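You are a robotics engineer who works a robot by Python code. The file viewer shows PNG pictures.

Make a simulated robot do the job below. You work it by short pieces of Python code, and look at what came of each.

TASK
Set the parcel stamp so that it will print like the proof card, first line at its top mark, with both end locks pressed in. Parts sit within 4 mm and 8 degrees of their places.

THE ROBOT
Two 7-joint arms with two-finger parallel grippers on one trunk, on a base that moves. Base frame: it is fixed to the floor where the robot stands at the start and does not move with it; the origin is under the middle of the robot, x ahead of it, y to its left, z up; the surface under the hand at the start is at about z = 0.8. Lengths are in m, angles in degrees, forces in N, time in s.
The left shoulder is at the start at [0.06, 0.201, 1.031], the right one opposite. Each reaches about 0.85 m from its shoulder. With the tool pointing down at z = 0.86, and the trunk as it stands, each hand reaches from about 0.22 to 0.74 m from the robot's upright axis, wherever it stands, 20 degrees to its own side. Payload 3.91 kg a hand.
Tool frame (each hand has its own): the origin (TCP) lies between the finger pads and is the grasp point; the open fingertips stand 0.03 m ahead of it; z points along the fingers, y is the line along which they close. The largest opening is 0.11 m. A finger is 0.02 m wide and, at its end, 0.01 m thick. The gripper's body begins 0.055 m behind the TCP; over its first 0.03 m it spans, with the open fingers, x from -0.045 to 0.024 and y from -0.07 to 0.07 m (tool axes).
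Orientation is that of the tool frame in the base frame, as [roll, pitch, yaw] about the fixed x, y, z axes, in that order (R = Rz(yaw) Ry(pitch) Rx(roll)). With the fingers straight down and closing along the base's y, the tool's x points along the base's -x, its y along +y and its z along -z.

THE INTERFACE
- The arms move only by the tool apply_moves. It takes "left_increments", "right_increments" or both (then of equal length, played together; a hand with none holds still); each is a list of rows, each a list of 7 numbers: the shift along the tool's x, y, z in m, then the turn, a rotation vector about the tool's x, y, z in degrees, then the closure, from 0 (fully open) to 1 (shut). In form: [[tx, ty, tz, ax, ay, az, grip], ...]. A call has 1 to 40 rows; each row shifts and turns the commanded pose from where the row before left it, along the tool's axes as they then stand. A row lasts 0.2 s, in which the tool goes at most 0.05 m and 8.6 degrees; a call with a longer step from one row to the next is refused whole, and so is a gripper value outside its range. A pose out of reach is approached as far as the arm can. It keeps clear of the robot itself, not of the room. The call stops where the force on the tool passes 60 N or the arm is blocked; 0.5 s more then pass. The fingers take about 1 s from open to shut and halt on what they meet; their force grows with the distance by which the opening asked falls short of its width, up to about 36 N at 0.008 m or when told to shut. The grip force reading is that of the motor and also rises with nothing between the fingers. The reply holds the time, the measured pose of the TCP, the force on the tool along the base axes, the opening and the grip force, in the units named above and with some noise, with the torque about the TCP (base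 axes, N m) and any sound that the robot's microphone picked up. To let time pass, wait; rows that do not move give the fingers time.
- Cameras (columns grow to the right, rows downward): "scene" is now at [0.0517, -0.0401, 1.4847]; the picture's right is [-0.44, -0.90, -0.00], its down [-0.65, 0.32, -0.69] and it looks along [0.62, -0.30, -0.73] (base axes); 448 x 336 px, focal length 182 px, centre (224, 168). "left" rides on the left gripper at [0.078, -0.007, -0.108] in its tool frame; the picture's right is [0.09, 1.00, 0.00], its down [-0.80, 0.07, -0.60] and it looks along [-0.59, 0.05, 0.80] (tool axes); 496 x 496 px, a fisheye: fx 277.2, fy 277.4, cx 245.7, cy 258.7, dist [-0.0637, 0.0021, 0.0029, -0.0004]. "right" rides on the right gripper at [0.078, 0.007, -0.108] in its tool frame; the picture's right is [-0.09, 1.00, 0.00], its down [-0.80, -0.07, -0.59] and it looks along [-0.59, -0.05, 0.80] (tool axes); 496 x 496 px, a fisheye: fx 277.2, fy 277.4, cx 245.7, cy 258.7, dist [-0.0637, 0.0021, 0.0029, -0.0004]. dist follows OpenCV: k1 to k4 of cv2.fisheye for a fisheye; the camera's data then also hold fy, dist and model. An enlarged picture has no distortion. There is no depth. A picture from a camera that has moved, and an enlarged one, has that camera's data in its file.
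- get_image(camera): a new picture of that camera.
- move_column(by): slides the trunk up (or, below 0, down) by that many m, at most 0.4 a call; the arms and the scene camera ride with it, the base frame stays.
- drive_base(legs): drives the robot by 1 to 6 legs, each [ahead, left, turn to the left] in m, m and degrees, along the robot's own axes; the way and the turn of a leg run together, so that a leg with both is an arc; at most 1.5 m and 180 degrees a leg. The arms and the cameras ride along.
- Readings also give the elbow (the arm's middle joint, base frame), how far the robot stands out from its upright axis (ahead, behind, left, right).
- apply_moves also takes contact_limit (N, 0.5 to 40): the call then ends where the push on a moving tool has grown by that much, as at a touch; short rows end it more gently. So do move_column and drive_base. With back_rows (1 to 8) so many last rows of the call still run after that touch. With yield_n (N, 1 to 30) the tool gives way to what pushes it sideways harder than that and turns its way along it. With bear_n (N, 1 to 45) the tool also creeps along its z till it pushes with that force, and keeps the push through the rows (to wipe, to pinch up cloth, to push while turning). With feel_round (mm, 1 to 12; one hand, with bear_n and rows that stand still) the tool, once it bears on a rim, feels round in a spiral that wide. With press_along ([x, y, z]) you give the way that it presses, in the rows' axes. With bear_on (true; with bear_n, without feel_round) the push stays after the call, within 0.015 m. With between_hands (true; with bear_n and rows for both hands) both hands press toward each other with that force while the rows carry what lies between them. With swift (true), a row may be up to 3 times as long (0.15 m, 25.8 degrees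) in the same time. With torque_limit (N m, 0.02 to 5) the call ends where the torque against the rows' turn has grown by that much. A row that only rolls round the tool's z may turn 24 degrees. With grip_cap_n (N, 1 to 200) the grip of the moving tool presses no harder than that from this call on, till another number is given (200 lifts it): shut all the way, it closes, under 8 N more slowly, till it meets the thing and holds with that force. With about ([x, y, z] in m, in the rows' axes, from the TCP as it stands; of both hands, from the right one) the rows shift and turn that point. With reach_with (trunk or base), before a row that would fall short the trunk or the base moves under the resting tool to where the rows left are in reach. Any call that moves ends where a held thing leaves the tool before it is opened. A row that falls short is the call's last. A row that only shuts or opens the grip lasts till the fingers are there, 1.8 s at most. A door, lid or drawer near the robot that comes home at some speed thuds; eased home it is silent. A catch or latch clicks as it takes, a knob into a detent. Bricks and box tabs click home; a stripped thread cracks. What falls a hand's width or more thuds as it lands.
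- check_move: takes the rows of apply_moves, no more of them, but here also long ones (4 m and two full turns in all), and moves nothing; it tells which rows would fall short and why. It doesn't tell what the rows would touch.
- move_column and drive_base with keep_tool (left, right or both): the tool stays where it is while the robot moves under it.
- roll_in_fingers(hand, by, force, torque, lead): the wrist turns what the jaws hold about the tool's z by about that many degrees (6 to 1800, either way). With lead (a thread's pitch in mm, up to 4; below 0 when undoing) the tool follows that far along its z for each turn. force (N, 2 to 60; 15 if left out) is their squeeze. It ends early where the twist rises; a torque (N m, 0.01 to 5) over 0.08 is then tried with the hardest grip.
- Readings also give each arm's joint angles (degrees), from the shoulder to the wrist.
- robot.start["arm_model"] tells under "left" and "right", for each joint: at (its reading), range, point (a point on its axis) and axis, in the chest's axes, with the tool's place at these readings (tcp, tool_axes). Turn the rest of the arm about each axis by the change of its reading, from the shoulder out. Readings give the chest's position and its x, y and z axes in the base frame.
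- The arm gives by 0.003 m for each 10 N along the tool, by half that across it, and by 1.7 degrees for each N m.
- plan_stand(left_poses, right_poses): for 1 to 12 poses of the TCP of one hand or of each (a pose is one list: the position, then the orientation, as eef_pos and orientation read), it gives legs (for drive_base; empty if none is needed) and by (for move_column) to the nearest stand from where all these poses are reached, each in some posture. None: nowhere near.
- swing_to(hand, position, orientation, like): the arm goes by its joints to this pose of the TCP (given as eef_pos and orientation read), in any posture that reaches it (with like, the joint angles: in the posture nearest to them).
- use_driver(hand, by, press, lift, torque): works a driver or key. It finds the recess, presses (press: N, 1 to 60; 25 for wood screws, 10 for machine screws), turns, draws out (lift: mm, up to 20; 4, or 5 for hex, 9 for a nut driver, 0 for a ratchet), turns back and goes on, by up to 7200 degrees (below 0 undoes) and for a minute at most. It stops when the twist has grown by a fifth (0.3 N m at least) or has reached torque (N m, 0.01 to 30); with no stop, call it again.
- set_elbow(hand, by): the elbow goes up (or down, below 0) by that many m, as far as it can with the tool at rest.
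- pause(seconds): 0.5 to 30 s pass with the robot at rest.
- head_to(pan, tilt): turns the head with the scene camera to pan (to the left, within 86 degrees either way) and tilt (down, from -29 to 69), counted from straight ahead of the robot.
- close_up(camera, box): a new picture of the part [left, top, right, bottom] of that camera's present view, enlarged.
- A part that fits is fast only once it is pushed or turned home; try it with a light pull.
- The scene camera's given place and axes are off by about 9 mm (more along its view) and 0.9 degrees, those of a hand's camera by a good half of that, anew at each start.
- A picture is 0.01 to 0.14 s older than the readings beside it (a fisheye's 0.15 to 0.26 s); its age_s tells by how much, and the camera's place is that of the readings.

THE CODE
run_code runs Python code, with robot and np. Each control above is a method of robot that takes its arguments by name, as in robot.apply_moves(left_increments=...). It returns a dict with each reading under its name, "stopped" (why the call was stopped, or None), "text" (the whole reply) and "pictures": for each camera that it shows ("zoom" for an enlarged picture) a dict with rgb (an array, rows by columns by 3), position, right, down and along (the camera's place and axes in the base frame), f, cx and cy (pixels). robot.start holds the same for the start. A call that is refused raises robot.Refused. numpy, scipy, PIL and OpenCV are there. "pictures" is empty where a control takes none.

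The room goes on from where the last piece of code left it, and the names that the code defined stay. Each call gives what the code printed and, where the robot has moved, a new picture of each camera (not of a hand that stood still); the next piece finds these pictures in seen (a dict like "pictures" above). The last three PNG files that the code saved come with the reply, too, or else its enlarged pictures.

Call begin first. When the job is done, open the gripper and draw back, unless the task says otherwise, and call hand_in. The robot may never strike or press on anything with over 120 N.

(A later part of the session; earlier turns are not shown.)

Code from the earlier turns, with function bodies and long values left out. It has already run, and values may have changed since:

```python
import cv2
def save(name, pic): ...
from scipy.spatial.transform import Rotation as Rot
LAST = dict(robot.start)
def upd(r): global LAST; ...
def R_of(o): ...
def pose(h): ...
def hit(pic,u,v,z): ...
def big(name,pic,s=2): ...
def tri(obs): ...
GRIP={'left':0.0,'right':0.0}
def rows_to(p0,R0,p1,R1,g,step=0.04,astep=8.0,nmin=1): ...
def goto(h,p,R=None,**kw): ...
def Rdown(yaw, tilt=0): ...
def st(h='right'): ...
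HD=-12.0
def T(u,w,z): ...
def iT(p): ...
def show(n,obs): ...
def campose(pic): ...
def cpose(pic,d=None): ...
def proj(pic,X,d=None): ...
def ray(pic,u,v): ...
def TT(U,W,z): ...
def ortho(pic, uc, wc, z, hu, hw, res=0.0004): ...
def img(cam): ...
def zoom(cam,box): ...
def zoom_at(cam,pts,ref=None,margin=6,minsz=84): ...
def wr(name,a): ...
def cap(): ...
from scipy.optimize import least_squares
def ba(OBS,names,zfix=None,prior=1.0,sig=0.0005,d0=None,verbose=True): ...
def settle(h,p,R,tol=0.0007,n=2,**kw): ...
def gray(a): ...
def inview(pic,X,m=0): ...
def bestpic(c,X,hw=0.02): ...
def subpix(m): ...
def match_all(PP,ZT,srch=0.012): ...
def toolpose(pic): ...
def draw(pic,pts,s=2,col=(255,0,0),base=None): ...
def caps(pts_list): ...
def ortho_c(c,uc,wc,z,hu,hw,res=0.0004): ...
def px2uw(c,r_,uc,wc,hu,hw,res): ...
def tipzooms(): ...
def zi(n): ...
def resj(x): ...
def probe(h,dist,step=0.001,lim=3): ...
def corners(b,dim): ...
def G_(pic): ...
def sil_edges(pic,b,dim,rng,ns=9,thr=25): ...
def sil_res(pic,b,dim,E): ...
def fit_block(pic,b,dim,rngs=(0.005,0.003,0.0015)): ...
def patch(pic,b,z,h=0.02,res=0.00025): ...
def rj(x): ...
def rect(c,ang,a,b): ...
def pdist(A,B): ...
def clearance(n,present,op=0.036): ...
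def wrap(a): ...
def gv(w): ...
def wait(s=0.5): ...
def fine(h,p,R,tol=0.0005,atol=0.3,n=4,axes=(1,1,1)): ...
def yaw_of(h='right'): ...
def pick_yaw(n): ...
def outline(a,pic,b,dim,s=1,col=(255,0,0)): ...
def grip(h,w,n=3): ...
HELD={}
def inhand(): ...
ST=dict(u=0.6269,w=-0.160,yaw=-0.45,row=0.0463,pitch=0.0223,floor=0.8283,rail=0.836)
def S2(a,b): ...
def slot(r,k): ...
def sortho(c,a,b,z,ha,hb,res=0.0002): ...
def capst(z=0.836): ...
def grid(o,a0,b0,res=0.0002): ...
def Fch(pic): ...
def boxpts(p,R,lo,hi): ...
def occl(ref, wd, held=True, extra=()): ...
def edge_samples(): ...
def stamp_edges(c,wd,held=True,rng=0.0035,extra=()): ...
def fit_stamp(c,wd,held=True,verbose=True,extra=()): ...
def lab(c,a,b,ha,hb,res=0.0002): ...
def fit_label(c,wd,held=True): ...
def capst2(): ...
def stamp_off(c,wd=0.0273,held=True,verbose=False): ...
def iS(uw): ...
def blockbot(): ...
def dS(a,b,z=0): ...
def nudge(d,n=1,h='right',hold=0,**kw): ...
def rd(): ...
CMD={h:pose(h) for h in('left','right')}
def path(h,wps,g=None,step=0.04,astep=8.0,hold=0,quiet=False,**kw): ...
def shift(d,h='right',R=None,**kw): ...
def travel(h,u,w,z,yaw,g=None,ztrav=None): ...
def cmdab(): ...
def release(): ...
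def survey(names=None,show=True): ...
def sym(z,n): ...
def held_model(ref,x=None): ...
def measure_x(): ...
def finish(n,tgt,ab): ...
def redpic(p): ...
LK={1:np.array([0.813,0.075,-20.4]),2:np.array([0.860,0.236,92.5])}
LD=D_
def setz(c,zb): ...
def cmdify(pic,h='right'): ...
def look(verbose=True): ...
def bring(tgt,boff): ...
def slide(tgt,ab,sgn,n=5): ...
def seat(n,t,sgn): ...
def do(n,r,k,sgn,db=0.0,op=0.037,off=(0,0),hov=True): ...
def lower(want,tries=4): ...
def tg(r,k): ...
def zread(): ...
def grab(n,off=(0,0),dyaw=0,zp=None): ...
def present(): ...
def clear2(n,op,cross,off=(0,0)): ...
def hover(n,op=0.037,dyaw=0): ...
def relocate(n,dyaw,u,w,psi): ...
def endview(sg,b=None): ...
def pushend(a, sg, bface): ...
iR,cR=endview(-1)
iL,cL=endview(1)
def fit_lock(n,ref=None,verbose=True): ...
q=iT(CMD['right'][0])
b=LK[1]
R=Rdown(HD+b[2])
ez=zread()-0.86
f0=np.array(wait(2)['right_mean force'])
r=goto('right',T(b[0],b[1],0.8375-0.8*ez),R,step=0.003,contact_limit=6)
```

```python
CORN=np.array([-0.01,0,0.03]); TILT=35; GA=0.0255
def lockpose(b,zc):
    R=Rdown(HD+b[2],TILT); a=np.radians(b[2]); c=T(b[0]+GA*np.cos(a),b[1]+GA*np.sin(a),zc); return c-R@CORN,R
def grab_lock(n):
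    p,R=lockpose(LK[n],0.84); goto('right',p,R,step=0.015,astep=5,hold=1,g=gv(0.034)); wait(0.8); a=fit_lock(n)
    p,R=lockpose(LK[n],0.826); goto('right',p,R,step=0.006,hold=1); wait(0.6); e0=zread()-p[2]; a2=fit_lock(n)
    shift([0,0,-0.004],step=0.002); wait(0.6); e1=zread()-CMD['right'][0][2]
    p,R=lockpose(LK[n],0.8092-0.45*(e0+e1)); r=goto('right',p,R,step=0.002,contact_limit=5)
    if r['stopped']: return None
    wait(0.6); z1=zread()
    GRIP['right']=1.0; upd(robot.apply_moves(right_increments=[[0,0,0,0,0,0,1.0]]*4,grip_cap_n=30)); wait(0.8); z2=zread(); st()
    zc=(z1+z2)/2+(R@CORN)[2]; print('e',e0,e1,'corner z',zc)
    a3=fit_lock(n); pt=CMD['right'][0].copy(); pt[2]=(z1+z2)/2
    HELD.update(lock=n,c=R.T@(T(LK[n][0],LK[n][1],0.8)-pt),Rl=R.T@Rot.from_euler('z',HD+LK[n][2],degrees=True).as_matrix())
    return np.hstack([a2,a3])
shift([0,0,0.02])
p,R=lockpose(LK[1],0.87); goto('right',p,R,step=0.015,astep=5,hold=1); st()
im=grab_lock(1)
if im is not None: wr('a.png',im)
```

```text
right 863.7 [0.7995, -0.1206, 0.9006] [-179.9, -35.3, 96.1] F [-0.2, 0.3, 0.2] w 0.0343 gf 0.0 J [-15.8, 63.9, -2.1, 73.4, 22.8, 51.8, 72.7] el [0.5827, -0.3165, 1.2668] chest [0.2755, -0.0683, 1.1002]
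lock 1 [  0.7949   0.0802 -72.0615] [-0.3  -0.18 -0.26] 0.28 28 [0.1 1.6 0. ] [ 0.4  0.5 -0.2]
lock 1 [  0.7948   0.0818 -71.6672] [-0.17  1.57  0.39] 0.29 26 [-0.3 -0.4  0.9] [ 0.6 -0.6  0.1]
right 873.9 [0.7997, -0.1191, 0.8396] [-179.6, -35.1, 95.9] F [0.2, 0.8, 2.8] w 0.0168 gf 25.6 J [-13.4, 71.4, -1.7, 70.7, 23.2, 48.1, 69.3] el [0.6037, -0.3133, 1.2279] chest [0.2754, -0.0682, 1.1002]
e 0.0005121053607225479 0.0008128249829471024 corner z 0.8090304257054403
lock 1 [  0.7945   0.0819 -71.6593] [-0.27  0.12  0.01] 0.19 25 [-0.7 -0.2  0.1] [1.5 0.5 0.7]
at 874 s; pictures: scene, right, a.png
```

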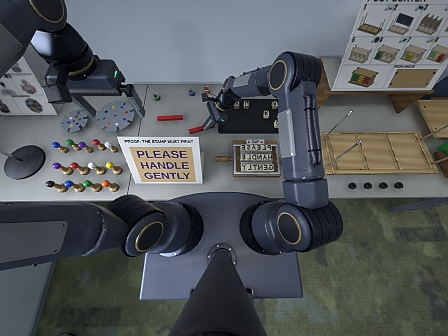

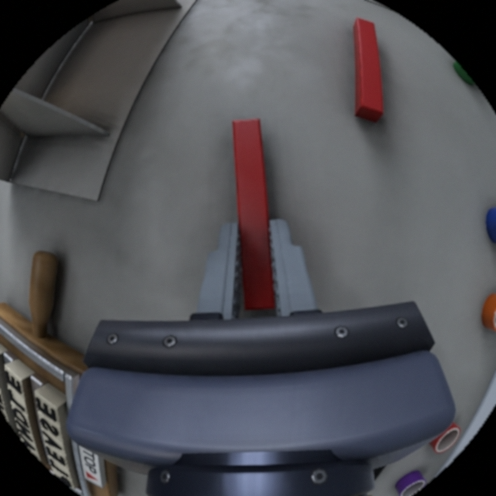

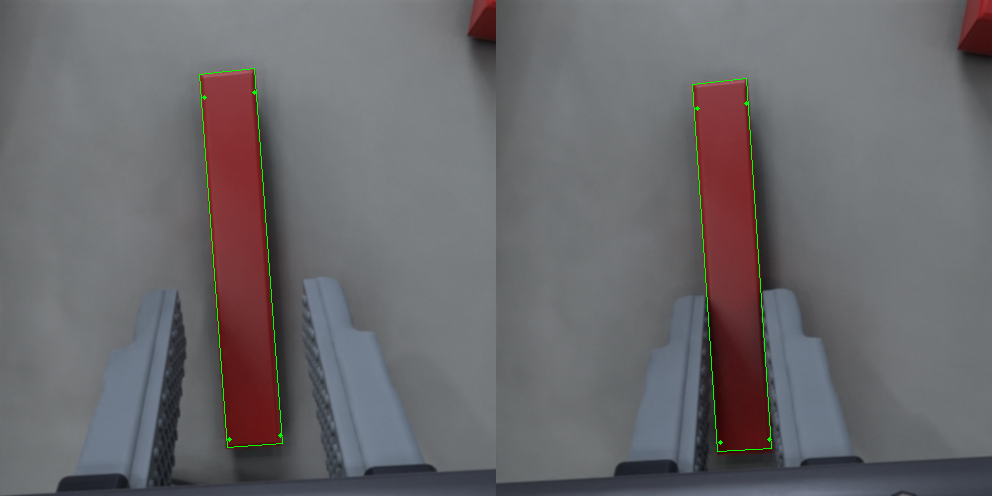

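```python
def held_corners(p,R):
    return np.array([p+R@(HELD['c']+HELD['Rl']@np.array([s1*LD[0]/2,s2*LD[1]/2,z])) for z in(0.0165,0) for s1,s2 in((1,1),(1,-1),(-1,-1),(-1,1))])
def check_held():
    wait(0.6); ref=img('right'); C=held_corners(*toolpose(ref)); z=zoom_at('right',C,ref,margin=15); a=np.asarray(z['rgb']).astype(np.uint8).copy()
    q=np.round(proj(z,C)).astype(np.int32); cv2.polylines(a,[q[:4]],True,(0,255,0),1); return a
def lock_cmd(a,b,zb,dyaw=0):
    Rl=Rot.from_euler('z',HD+ST['yaw']+dyaw,degrees=True).as_matrix(); R=Rl@HELD['Rl'].T
    return T(*S2(a,b),zb)-R@HELD['c'],R
shift([0,0,0.012],step=0.003); shift([0,0,0.05],step=0.012); i1=check_held()
p,R=lock_cmd(0,-0.077,0.875); q=iT(CMD['right'][0]); z_=p[2]
print(iT(p))
path('right',[(T(q[0],q[1],z_),None,0.015),(T(0.80,-0.10,z_),Rdown(HD-45,TILT),0.02),(p,R,0.02)],astep=4,hold=1)
i2=check_held(); st(); wr('a.png',np.hstack([i1,i2]))
```

```text
[ 0.6615 -0.237   0.9143]
right 883.1 [0.5977, -0.3695, 0.914] [179.8, -35.2, 167.3] F [0.0, -0.1, -0.5] w 0.0168 gf 25.6 J [0.3, 45.8, -5.1, 95.8, -15.7, 74.3, 11.1] el [0.5105, -0.4092, 1.3222] chest [0.2757, -0.0691, 1.1004]
at 883 s; pictures: scene, right, a.png
```

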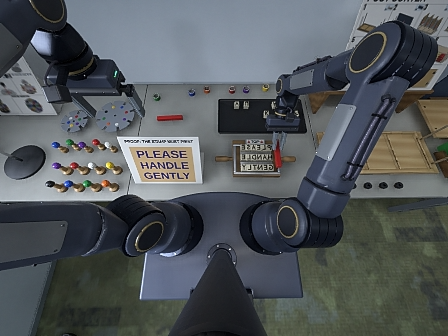

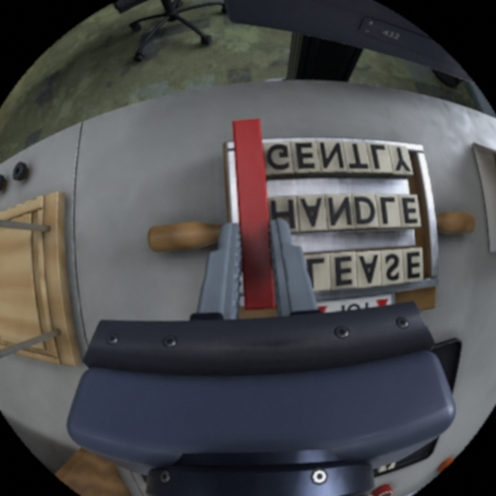

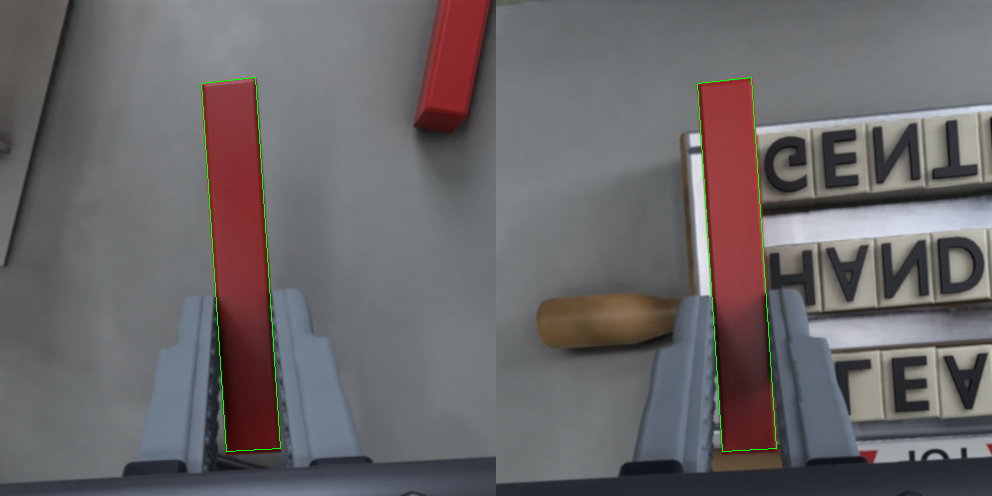

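```python
def lockpic(sg):
    wait(1.0); ref=img('right')
    z=zoom_at('right',[T(*S2(a,sg*b),0.845) for a in(-.072,.068) for b in(0.015,0.10)],ref,margin=2)
    p=toolpose(z)[0]; dz=0.33*(CMD['right'][0][2]-p[2])+0.33*(pose('right')[0][2]-p[2]); z['position']=np.array(z['position'])+[0,0,dz]
    return dict(ref=z,zs=[])
def vis(c,sg,z=0.835,o=(0,0)):
    im=sortho(c,o[0],o[1]+sg*0.072,z,0.075,0.03,0.00015)
    for b_ in(0.0675,0.0865):
        c_=int(round((sg*0.072+0.03-sg*b_)/0.00015)); im[::10,c_]=(0,255,0); im[1::10,c_]=(0,255,0)
    for a_ in(0.061,-0.061):
        r_=int(round((0.075-a_)/0.00015)); im[r_,::10]=(0,255,0); im[r_,1::10]=(0,255,0)
    return im
p,R=lock_cmd(0,-0.115,0.875); goto('right',p,R,step=0.01)
p,R=lock_cmd(0,-0.115,0.856); goto('right',p,R,step=0.006,contact_limit=5,hold=1)
cRef=lockpic(-1); print(cRef['ref']['f'],iS(iT(cpose(cRef['ref'])[0])),cpose(cRef['ref'])[0][2]); wr('a.png',vis(cRef,-1)); big('b.png',cRef['ref'])
```

```text
521.2 [ 0.0274 -0.1115] 1.0371387165082397
at 887 s; pictures: scene, right, a.png, b.png
```

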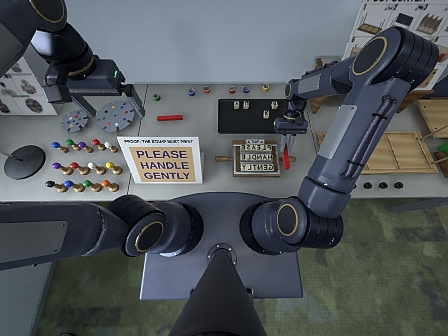

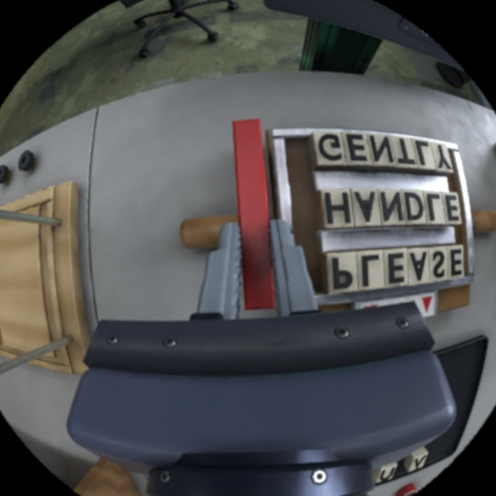

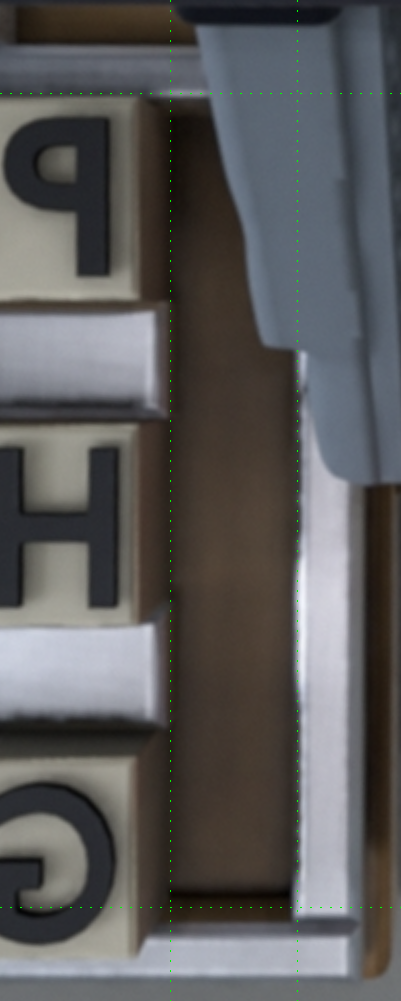

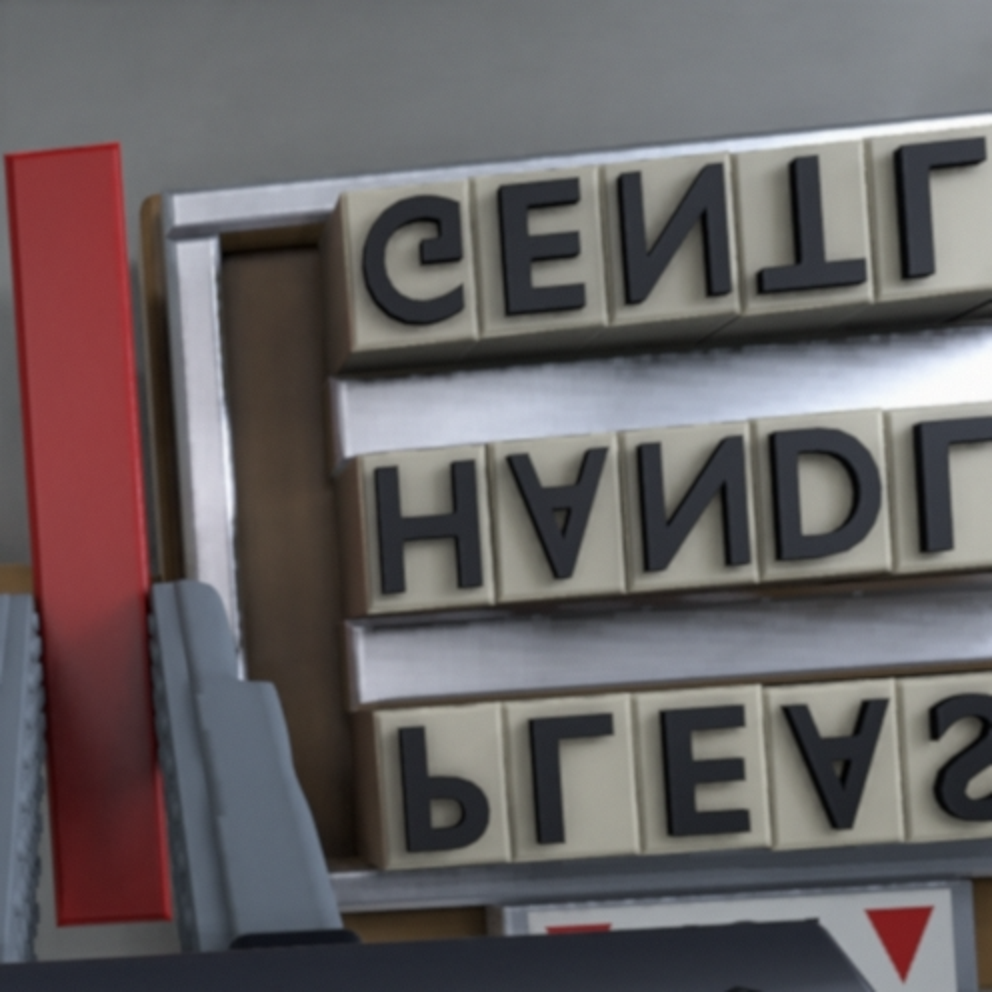

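```python
ZG=0.8500
def mk_ref(c,sg,cen,dyaw):
    tp=[]
    for r_ in range(3):
        for k in range(3):
            a,b=(1-r_)*ST['row']+cen[0],sg*((2.5-k)*0.0221)+(cen[1]-sg*0.077)
            if r_<2 and k==0: continue
            tp.append((a,b,gray(sortho(c,a,b,ZG,0.013,0.0095))))
    return dict(tp=tp,cen=np.array(cen),dyaw=dyaw,sg=sg)
def lock_err(LR,verbose=True):
    c=lockpic(LR['sg']); M=[]
    for a,b,t in LR['tp']:
        mx,cc,rr=subpix(cv2.matchTemplate(gray(sortho(c,a,b,ZG,0.018,0.0145)),t,cv2.TM_CCOEFF_NORMED))
        if mx>0.85: M.append((a,b,0.005-rr*0.0002,0.005-cc*0.0002))
    M=np.array(M); cen=LR['cen']
    f=lambda x:np.r_[x[0]-x[2]*(M[:,1]-cen[1])-M[:,2],x[1]+x[2]*(M[:,0]-cen[0])-M[:,3]]*1000
    s=least_squares(f,np.zeros(3),loss='soft_l1',f_scale=0.2,x_scale=[.001,.001,.01]); x=s.x
    p,R=toolpose(c['ref']); C=held_corners(p,R)
    # refine the lock's own outline in this picture
    bc=iT(C.mean(0)); Rl=R@HELD['Rl']; yaw=wrap(np.degrees(np.arctan2(Rl[1,0],Rl[0,0]))-HD); zb=C[4:,2].mean()
    b0=np.array([bc[0],bc[1],yaw]); b1,e_,k=fit_block(redpic(c['ref']),b0,[LD[0],LD[1],zb+0.0165,zb],rngs=(0.002,0.001))
    if k<15: b1=b0
    err=iS(b1)-(cen+x[:2]); ey=b1[2]-(ST['yaw']+LR['dyaw']+np.degrees(x[2]))
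    if verbose: print('lock err a,b',(err*1000).round(2),'yaw %.2f'%ey,'zb %.4f'%zb,'ends z',C[[4,6],2].round(4),'n',len(M),'rms %.2f'%np.sqrt(np.mean(f(x)**2)),'outline',((b1-b0)*[1000,1000,1]).round(2),k,'F',LAST['right_mean force'])
    return err,ey,zb,c,x
LRr=mk_ref(cRef,-1,(-0.0015,-0.0766),-0.3)
LC=np.array([-0.0005,-0.078,0.856,-0.2])
def lgo(**kw): p,R=lock_cmd(*LC); return goto('right',p,R,**kw)
lgo(step=0.008,contact_limit=5)
err,ey,zb,c_,x_=lock_err(LRr); wr('a.png',vis(c_,-1))
```

```text
lock err a,b [-0.23  1.51] yaw 0.32 zb 0.8560 ends z [0.8557 0.8564] n 7 rms 0.07 outline [-0.06  0.24  0.13] 24 F [-0.32, 0.06, -0.21]
at 889 s; pictures: scene, right, a.png
```

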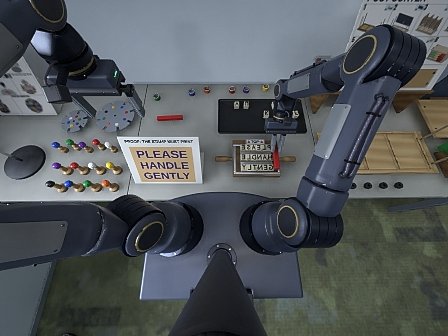

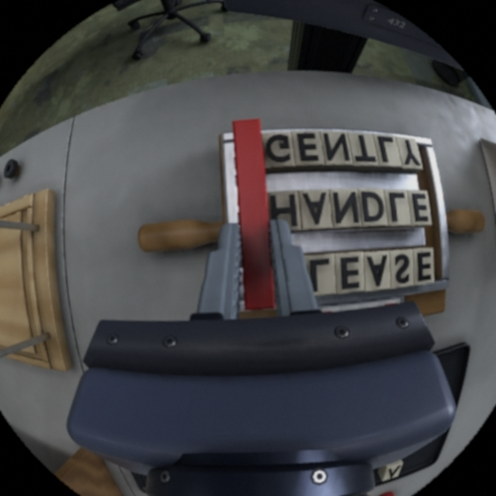

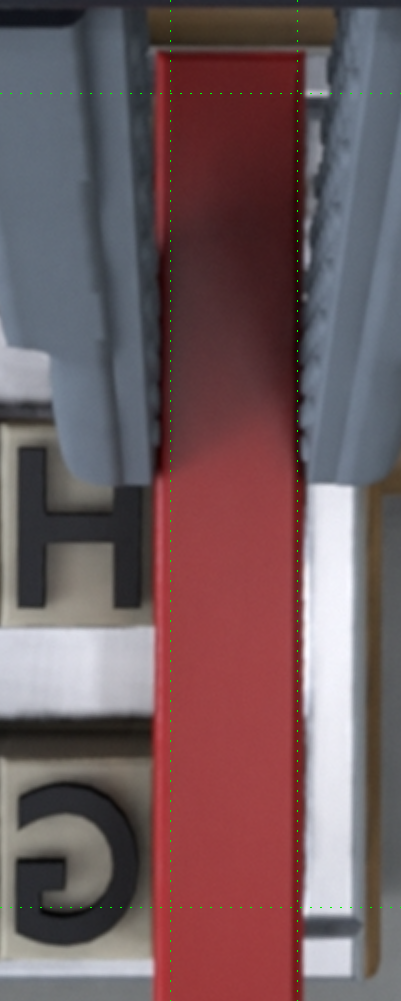

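```python
LC+=np.array([-0.8*err[0],-err[1]-0.0012,0,-ey]); lgo(step=0.003,contact_limit=5)
err,ey,zb,c_,x_=lock_err(LRr)
if err[1]<-0.0003:
    LC[2]=0.840; r=lgo(step=0.002,contact_limit=4)
    for i in range(4):
        err,ey,zb,c_,x_=lock_err(LRr)
        if r['stopped'] or (abs(err[0])<0.0005 and abs(err[1])<0.0003 and abs(ey)<0.2): break
        LC+=np.array([-0.7*err[0],-0.8*err[1],0,-0.7*ey]); r=lgo(step=0.002,contact_limit=4)
print(LC); big('a.png',c_['ref'])
```

```text
lock err a,b [ 0.47 -1.49] yaw -0.19 zb 0.8555 ends z [0.8551 0.8558] n 7 rms 0.05 outline [-0.07  0.25  0.09] 22 F [-0.16, -0.06, -0.39]
lock err a,b [ 0.29 -2.06] yaw -0.17 zb 0.8398 ends z [0.8395 0.8401] n 7 rms 0.09 outline [-0.04  0.24  0.09] 21 F [-0.02, 0.09, -0.5]
lock err a,b [-0.06 -0.31] yaw -0.16 zb 0.8397 ends z [0.8395 0.84  ] n 7 rms 0.04 outline [-0.05  0.11  0.11] 22 F [-0.24, 0.2, -0.46]
lock err a,b [-0.06 -0.32] yaw -0.15 zb 0.8397 ends z [0.8395 0.84  ] n 7 rms 0.04 outline [-0.05  0.11  0.11] 21 F [0.03, 0.11, -0.23]
lock err a,b [-0.23 -0.24] yaw 0.31 zb 0.8400 ends z [0.8397 0.8403] n 7 rms 0.05 outline [-0.05  0.18  0.07] 21 F [-0.1, -0.29, -0.3]
[-0.0003 -0.0784  0.84   -0.4029]
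at 899 s; pictures: scene, right, a.png
```

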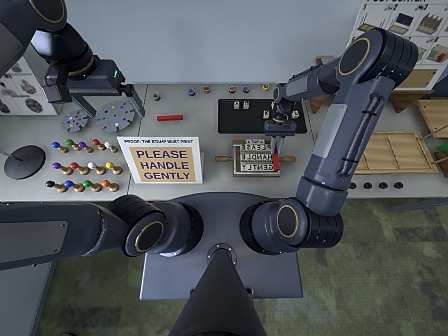

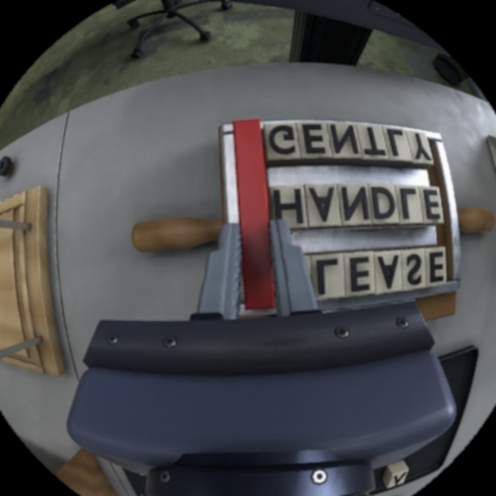

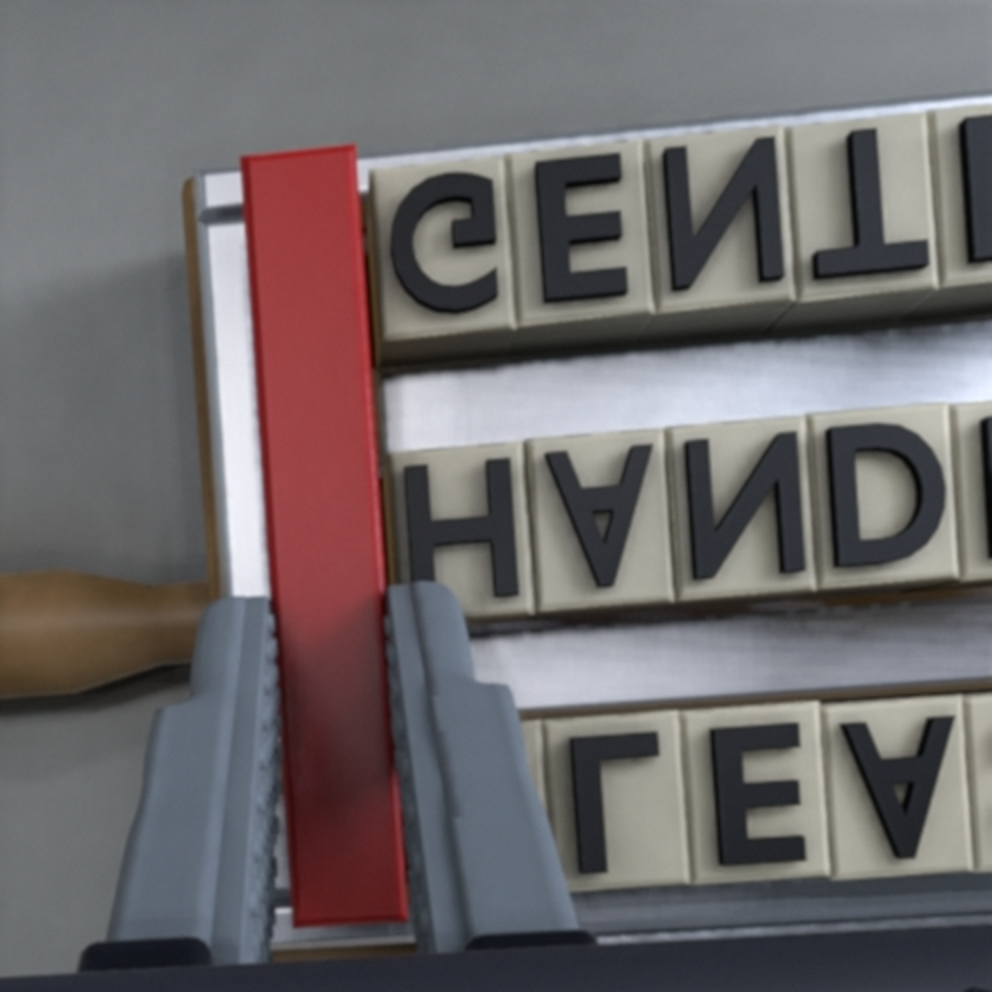

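```python
LC+=np.array([0.0001,0.0001,0,-0.15]); LC[2]=0.8325; r=lgo(step=0.0007,contact_limit=4)
err,ey,zb,c_,x_=lock_err(LRr); st(); wr('a.png',cv2.resize(check_held(),None,fx=2,fy=2))
```

```text
STOPPED stopped in row 11 (right hand): the force on the tool changed by as much as was asked; the commanded pose now lies on the row's line, as far along as the tool got
lock err a,b [-1.17 -0.34] yaw 0.33 zb 0.8347 ends z [0.8344 0.835 ] n 7 rms 0.19 outline [-0.04 -0.24  0.58] 20 F [-0.1, -0.15, -0.4]
right 903.1 [0.5958, -0.3703, 0.8741] [179.9, -35.3, 166.7] F [0.7, -0.4, -0.7] w 0.0168 gf 25.7 J [1.8, 51.1, -5.9, 95.1, -16.0, 69.2, 11.1] el [0.5325, -0.4129, 1.2963] chest [0.2758, -0.0691, 1.1004]
at 904 s; pictures: scene, right, a.png
```

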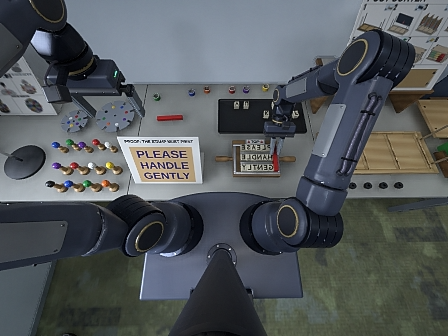

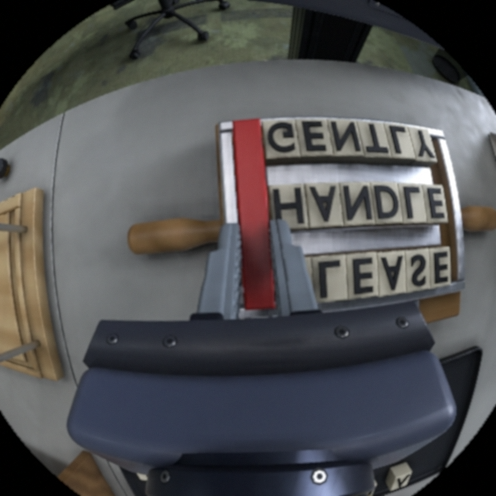

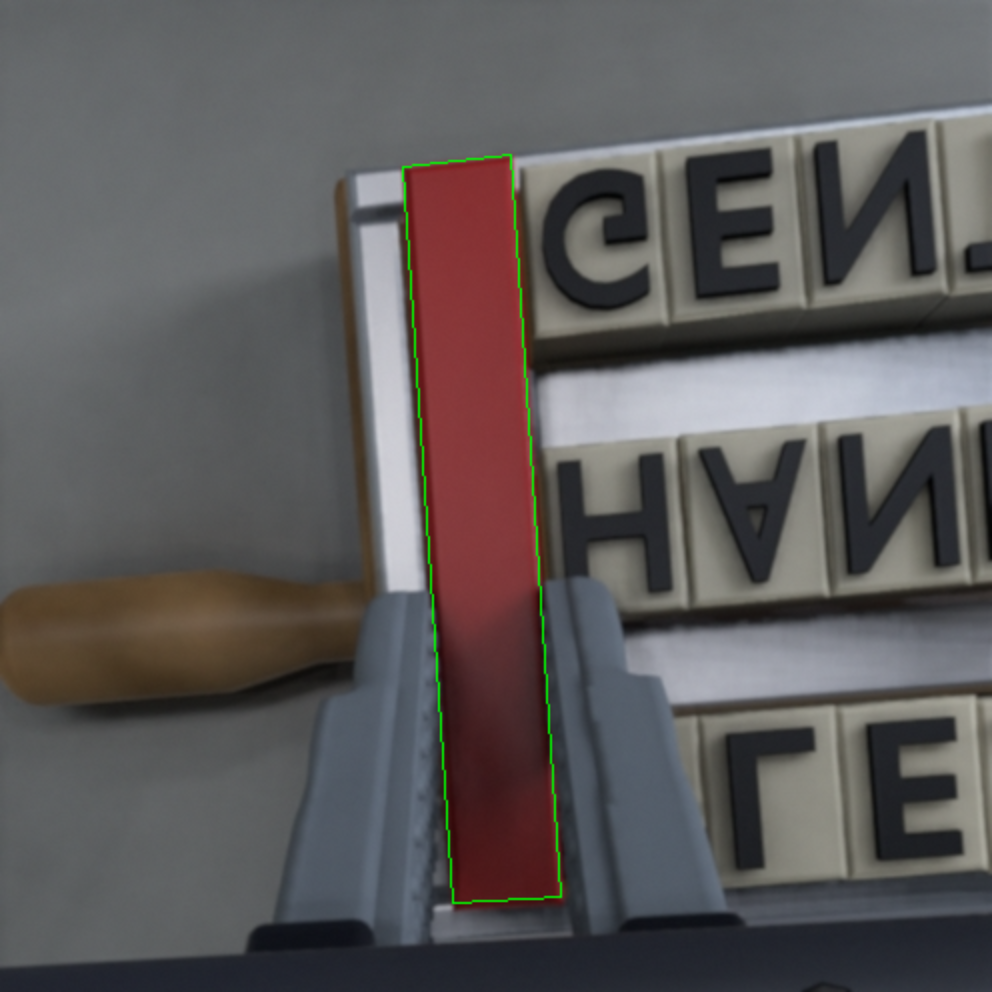

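```python
err,ey,zb,c_,x_=lock_err(LRr); print(CMD['right'][0],lock_cmd(*LC)[0])
ref=img('right'); C=held_corners(*toolpose(ref)); out=[]
for idx in([2,3,6,7],[0,1,4,5]):
    z=zoom_at('right',C[idx],ref,margin=5); a=np.asarray(z['rgb']).astype(np.uint8).copy()
    q=np.round(proj(z,C)).astype(np.int32); cv2.polylines(a,[q[:4]],True,(0,255,0),1); out.append(a)
wr('a.png',np.hstack(out))
big('b.png',zoom('scene',[245,130,305,180]))
```

```text
lock err a,b [-1.15 -0.32] yaw 0.30 zb 0.8347 ends z [0.8344 0.835 ] n 7 rms 0.19 outline [-0.04 -0.23  0.56] 20 F [0.23, 0.02, -0.29]
[ 0.5972 -0.3708  0.874 ] [ 0.5972 -0.3708  0.8718]
at 905 s; pictures: scene, a.png, b.png
```

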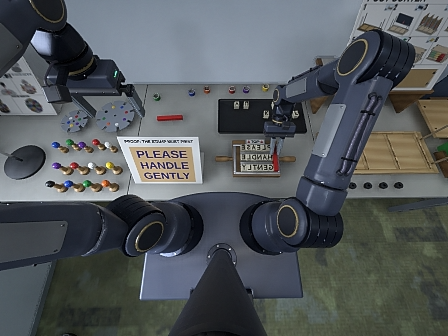

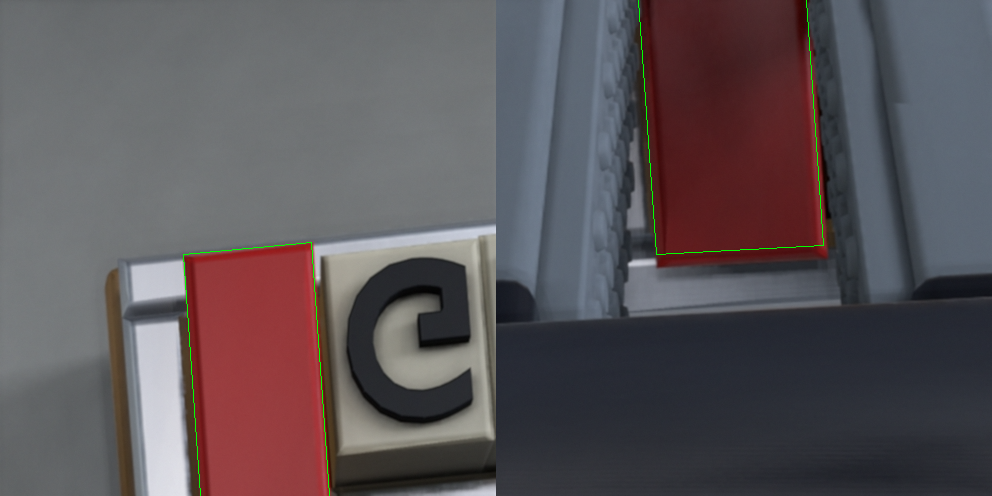

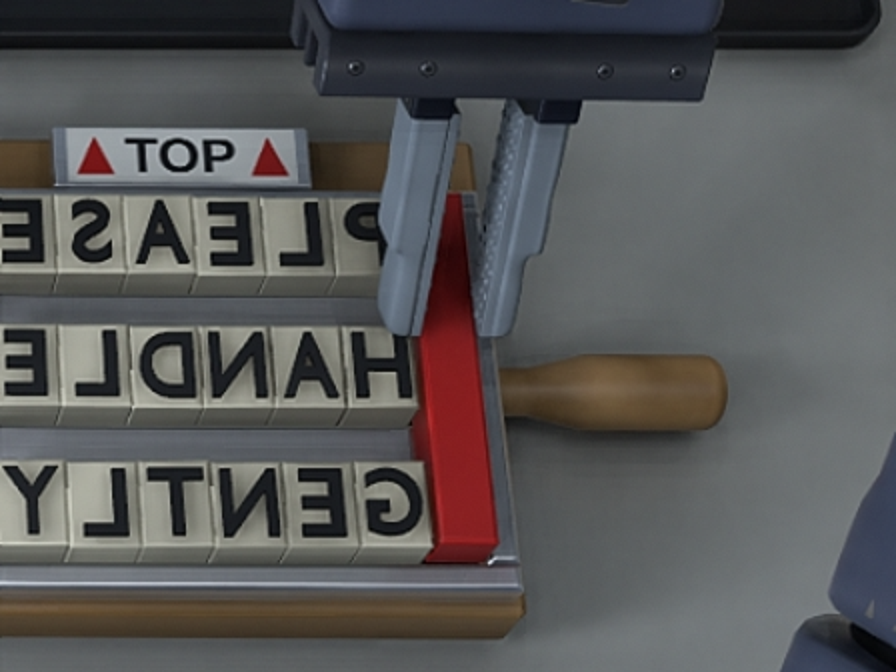

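```python
zs_=zoom('scene',[262,139,292,177]); big('b.png',zs_,3)
zh=c_['ref']; big('a.png',zh,2)
print({k:v for k,v in zs_.items() if k!='rgb'},zs_['rgb'].shape)
```

```text
{'position': array([ 0.307 , -0.0761,  1.5249]), 'right': array([-0.2091, -0.9779,  0.0001]), 'down': array([-0.9118,  0.1949, -0.3615]), 'along': array([ 0.3535, -0.0757, -0.9324]), 'f': 1610.9, 'cx': -244.6, 'cy': 256.4, 'age_s': 0.032, 'cam': 'scene'} (336, 448, 3)
at 905 s; pictures: b.png, a.png
```

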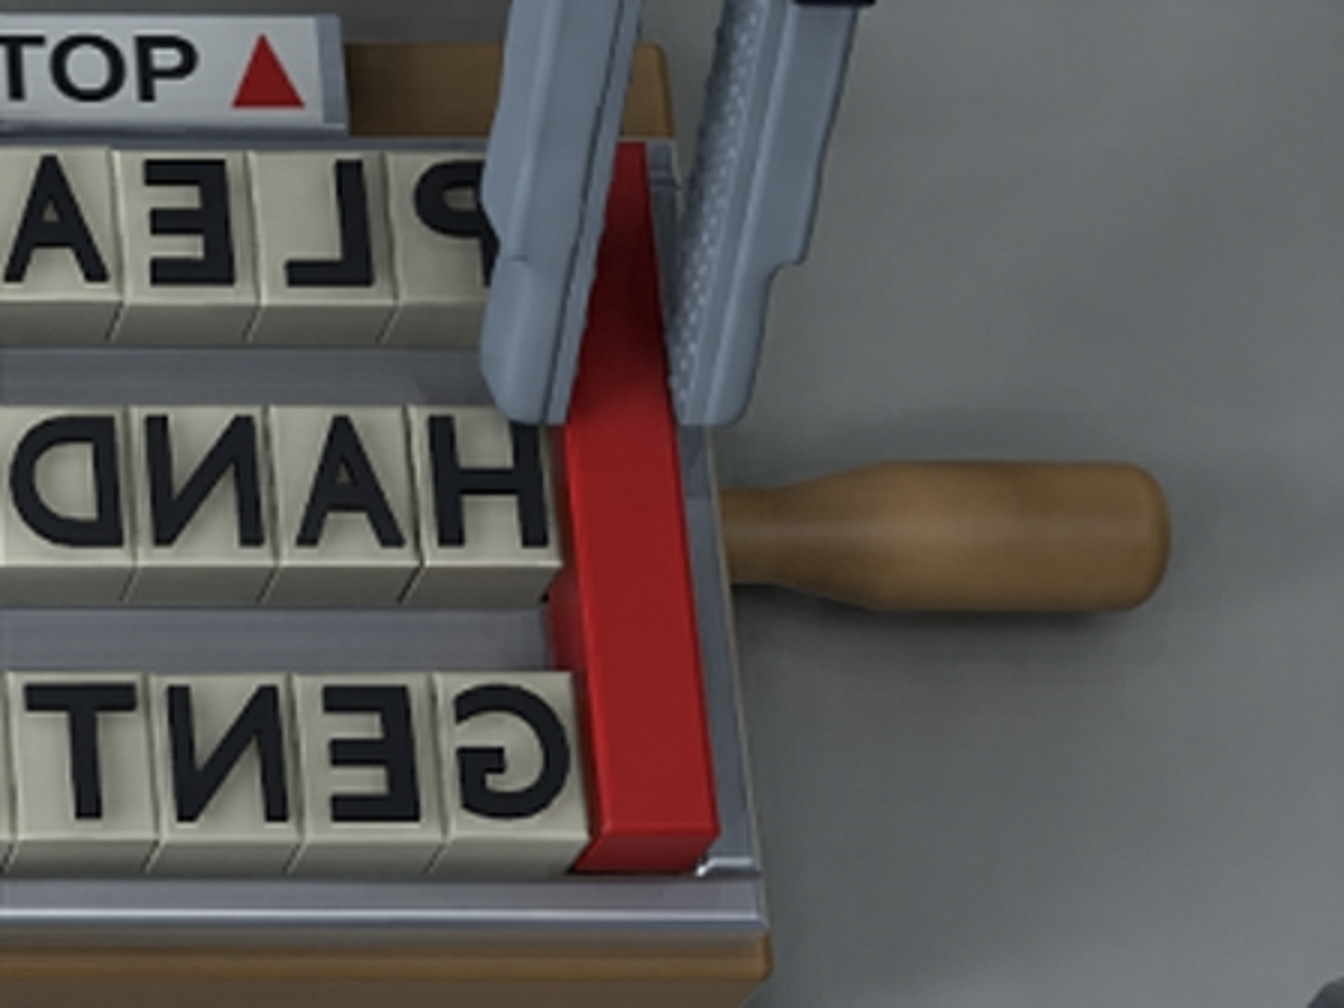

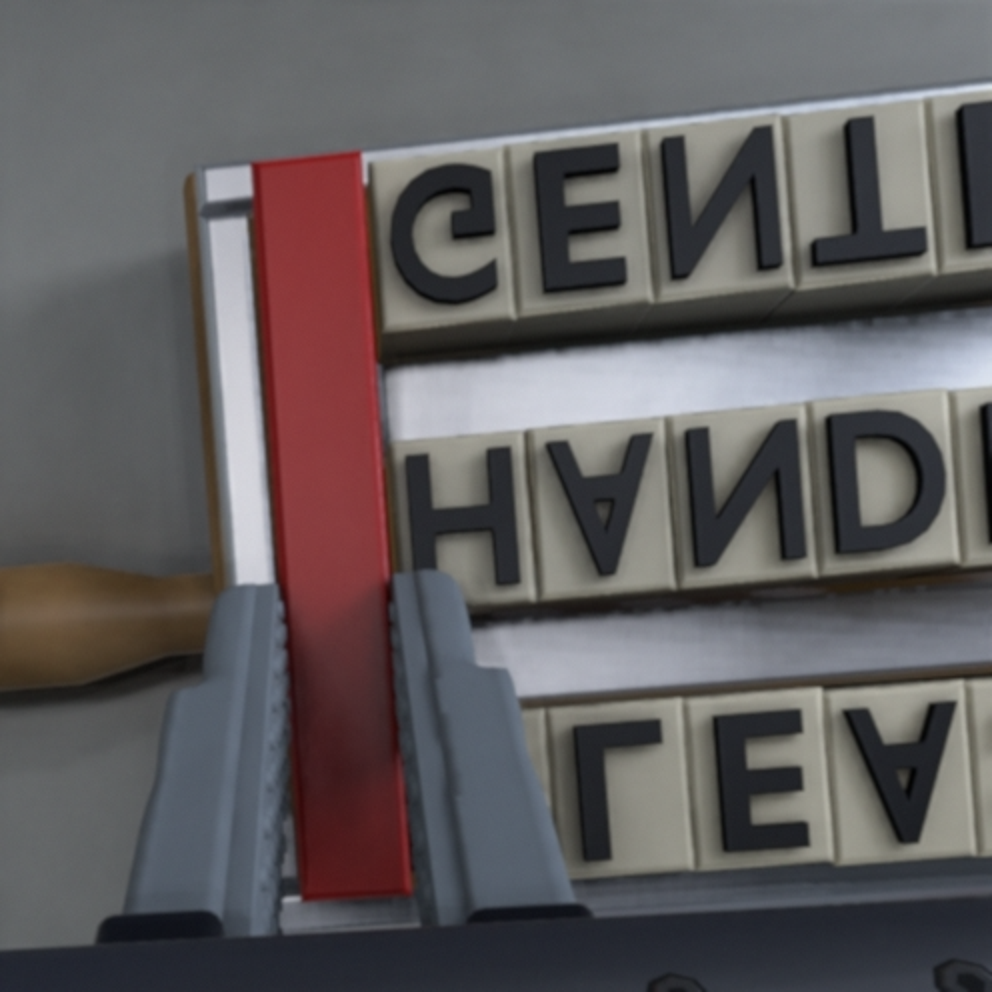

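```python
def ends():
    ref=img('right'); C=held_corners(*toolpose(ref)); out=[]
    for idx in([2,3,6,7],[0,1,4,5]):
        z=zoom_at('right',C[idx],ref,margin=5); a=np.asarray(z['rgb']).astype(np.uint8).copy()
        q=np.round(proj(z,C)).astype(np.int32); cv2.polylines(a,[q[:4]],True,(0,255,0),1); out.append(a)
    return np.hstack(out)
LC+=np.array([0.0004,0.0001,0,0]); LC[2]=0.8347; lgo(step=0.0007,contact_limit=5); lock_err(LRr)
LC[2]=0.8320; r=lgo(step=0.0005,contact_limit=5); print(r['right_force'])
err,ey,zb,c_,x_=lock_err(LRr); st(); wr('a.png',ends()); big('b.png',zoom('scene',[262,139,292,177]),3)
```

```text
lock err a,b [-1.05 -0.28] yaw 0.24 zb 0.8342 ends z [0.8338 0.8346] n 7 rms 0.16 outline [-0.15 -0.25  0.48] 20 F [-1.93, 0.42, 1.39]
STOPPED stopped in row 6 (right hand): the force on the tool changed by as much as was asked; the commanded pose now lies on the row's line, as far along as the tool got
[-2.3, 0.4, -0.5]
lock err a,b [-1.37  0.14] yaw 0.41 zb 0.8330 ends z [0.8324 0.8336] n 7 rms 0.07 outline [-0.24 -0.22  0.58] 20 F [-2.83, -0.2, 1.51]
right 909.0 [0.5965, -0.3694, 0.8718] [179.8, -35.7, 166.9] F [-3.1, -0.1, 1.6] w 0.0168 gf 25.7 J [1.8, 51.5, -5.9, 94.6, -16.0, 69.7, 11.0] el [0.5316, -0.4118, 1.2958] chest [0.2754, -0.069, 1.1004]
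at 909 s; pictures: scene, a.png, b.png
```

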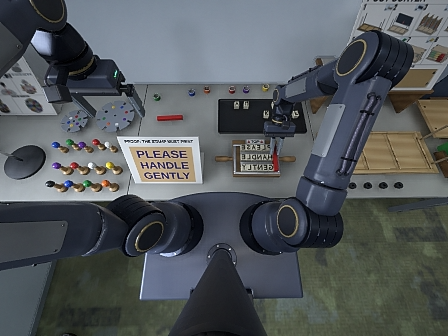

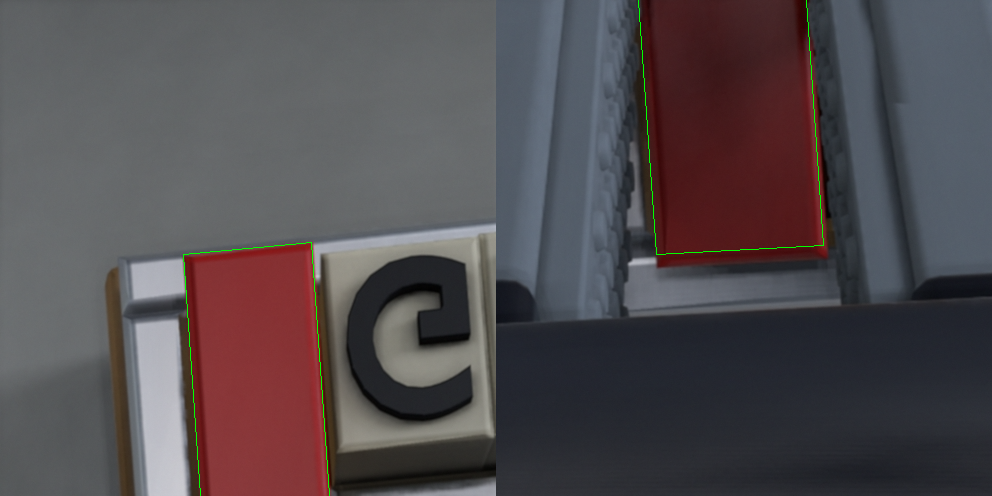

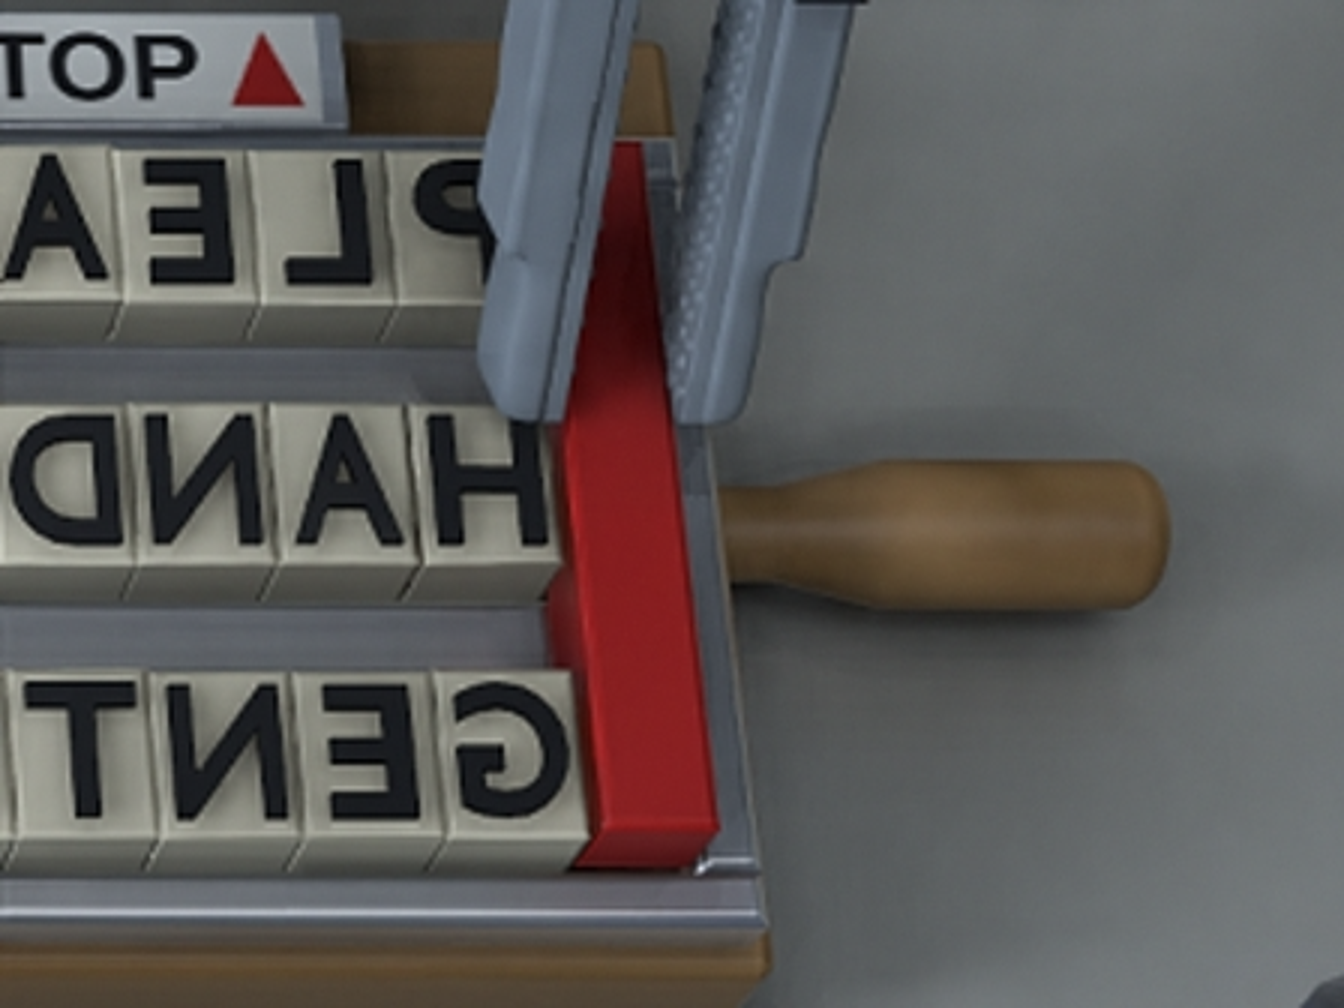

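```python
def lockview(pic,res=0.0001):
    p,R=toolpose(pic); X,Y=np.meshgrid(np.arange(-0.068,0.068,res),np.arange(0.014,-0.014,-res))
    P=p+(HELD['c']+np.stack([X,Y,np.zeros_like(X)+0.0165],-1)@HELD['Rl'].T)@R.T
    q=proj(pic,P).astype(np.float32); return cv2.remap(np.asarray(pic['rgb']).astype(np.uint8),q[...,0],q[...,1],cv2.INTER_CUBIC)
def lockext(v):
    a=v.astype(float); rd_=(a[...,0]-a[...,1])/(a[...,0]+a[...,1]+10); pr=rd_[90:190].mean(0); x=np.nonzero(pr>0.2)[0]
    out=[round(-68+0.1*x[0],1),round(-68+0.1*x[-1],1)]
    for c0 in(120,600,1230):
        y=np.nonzero(rd_[:,c0-15:c0+15].mean(1)>0.17)[0]; out.append((round(14-0.1*y[0],1),round(14-0.1*y[-1],1)) if len(y) else None)
    return out
v0=lockview(cRef['ref']); v1=lockview(c_['ref']); print(lockext(v0),lockext(v1)); wr('a.png',np.vstack([v0,v1]))
```

```text
[np.float64(-60.4), np.float64(61.6), (np.float64(9.3), np.float64(-9.0)), (np.float64(9.7), np.float64(-9.1)), (np.float64(9.4), np.float64(-8.9))] [np.float64(-60.5), np.float64(61.8), (np.float64(9.1), np.float64(-8.9)), (np.float64(9.7), np.float64(-9.5)), (np.float64(9.7), np.float64(-9.4))]
at 909 s; pictures: a.png
```

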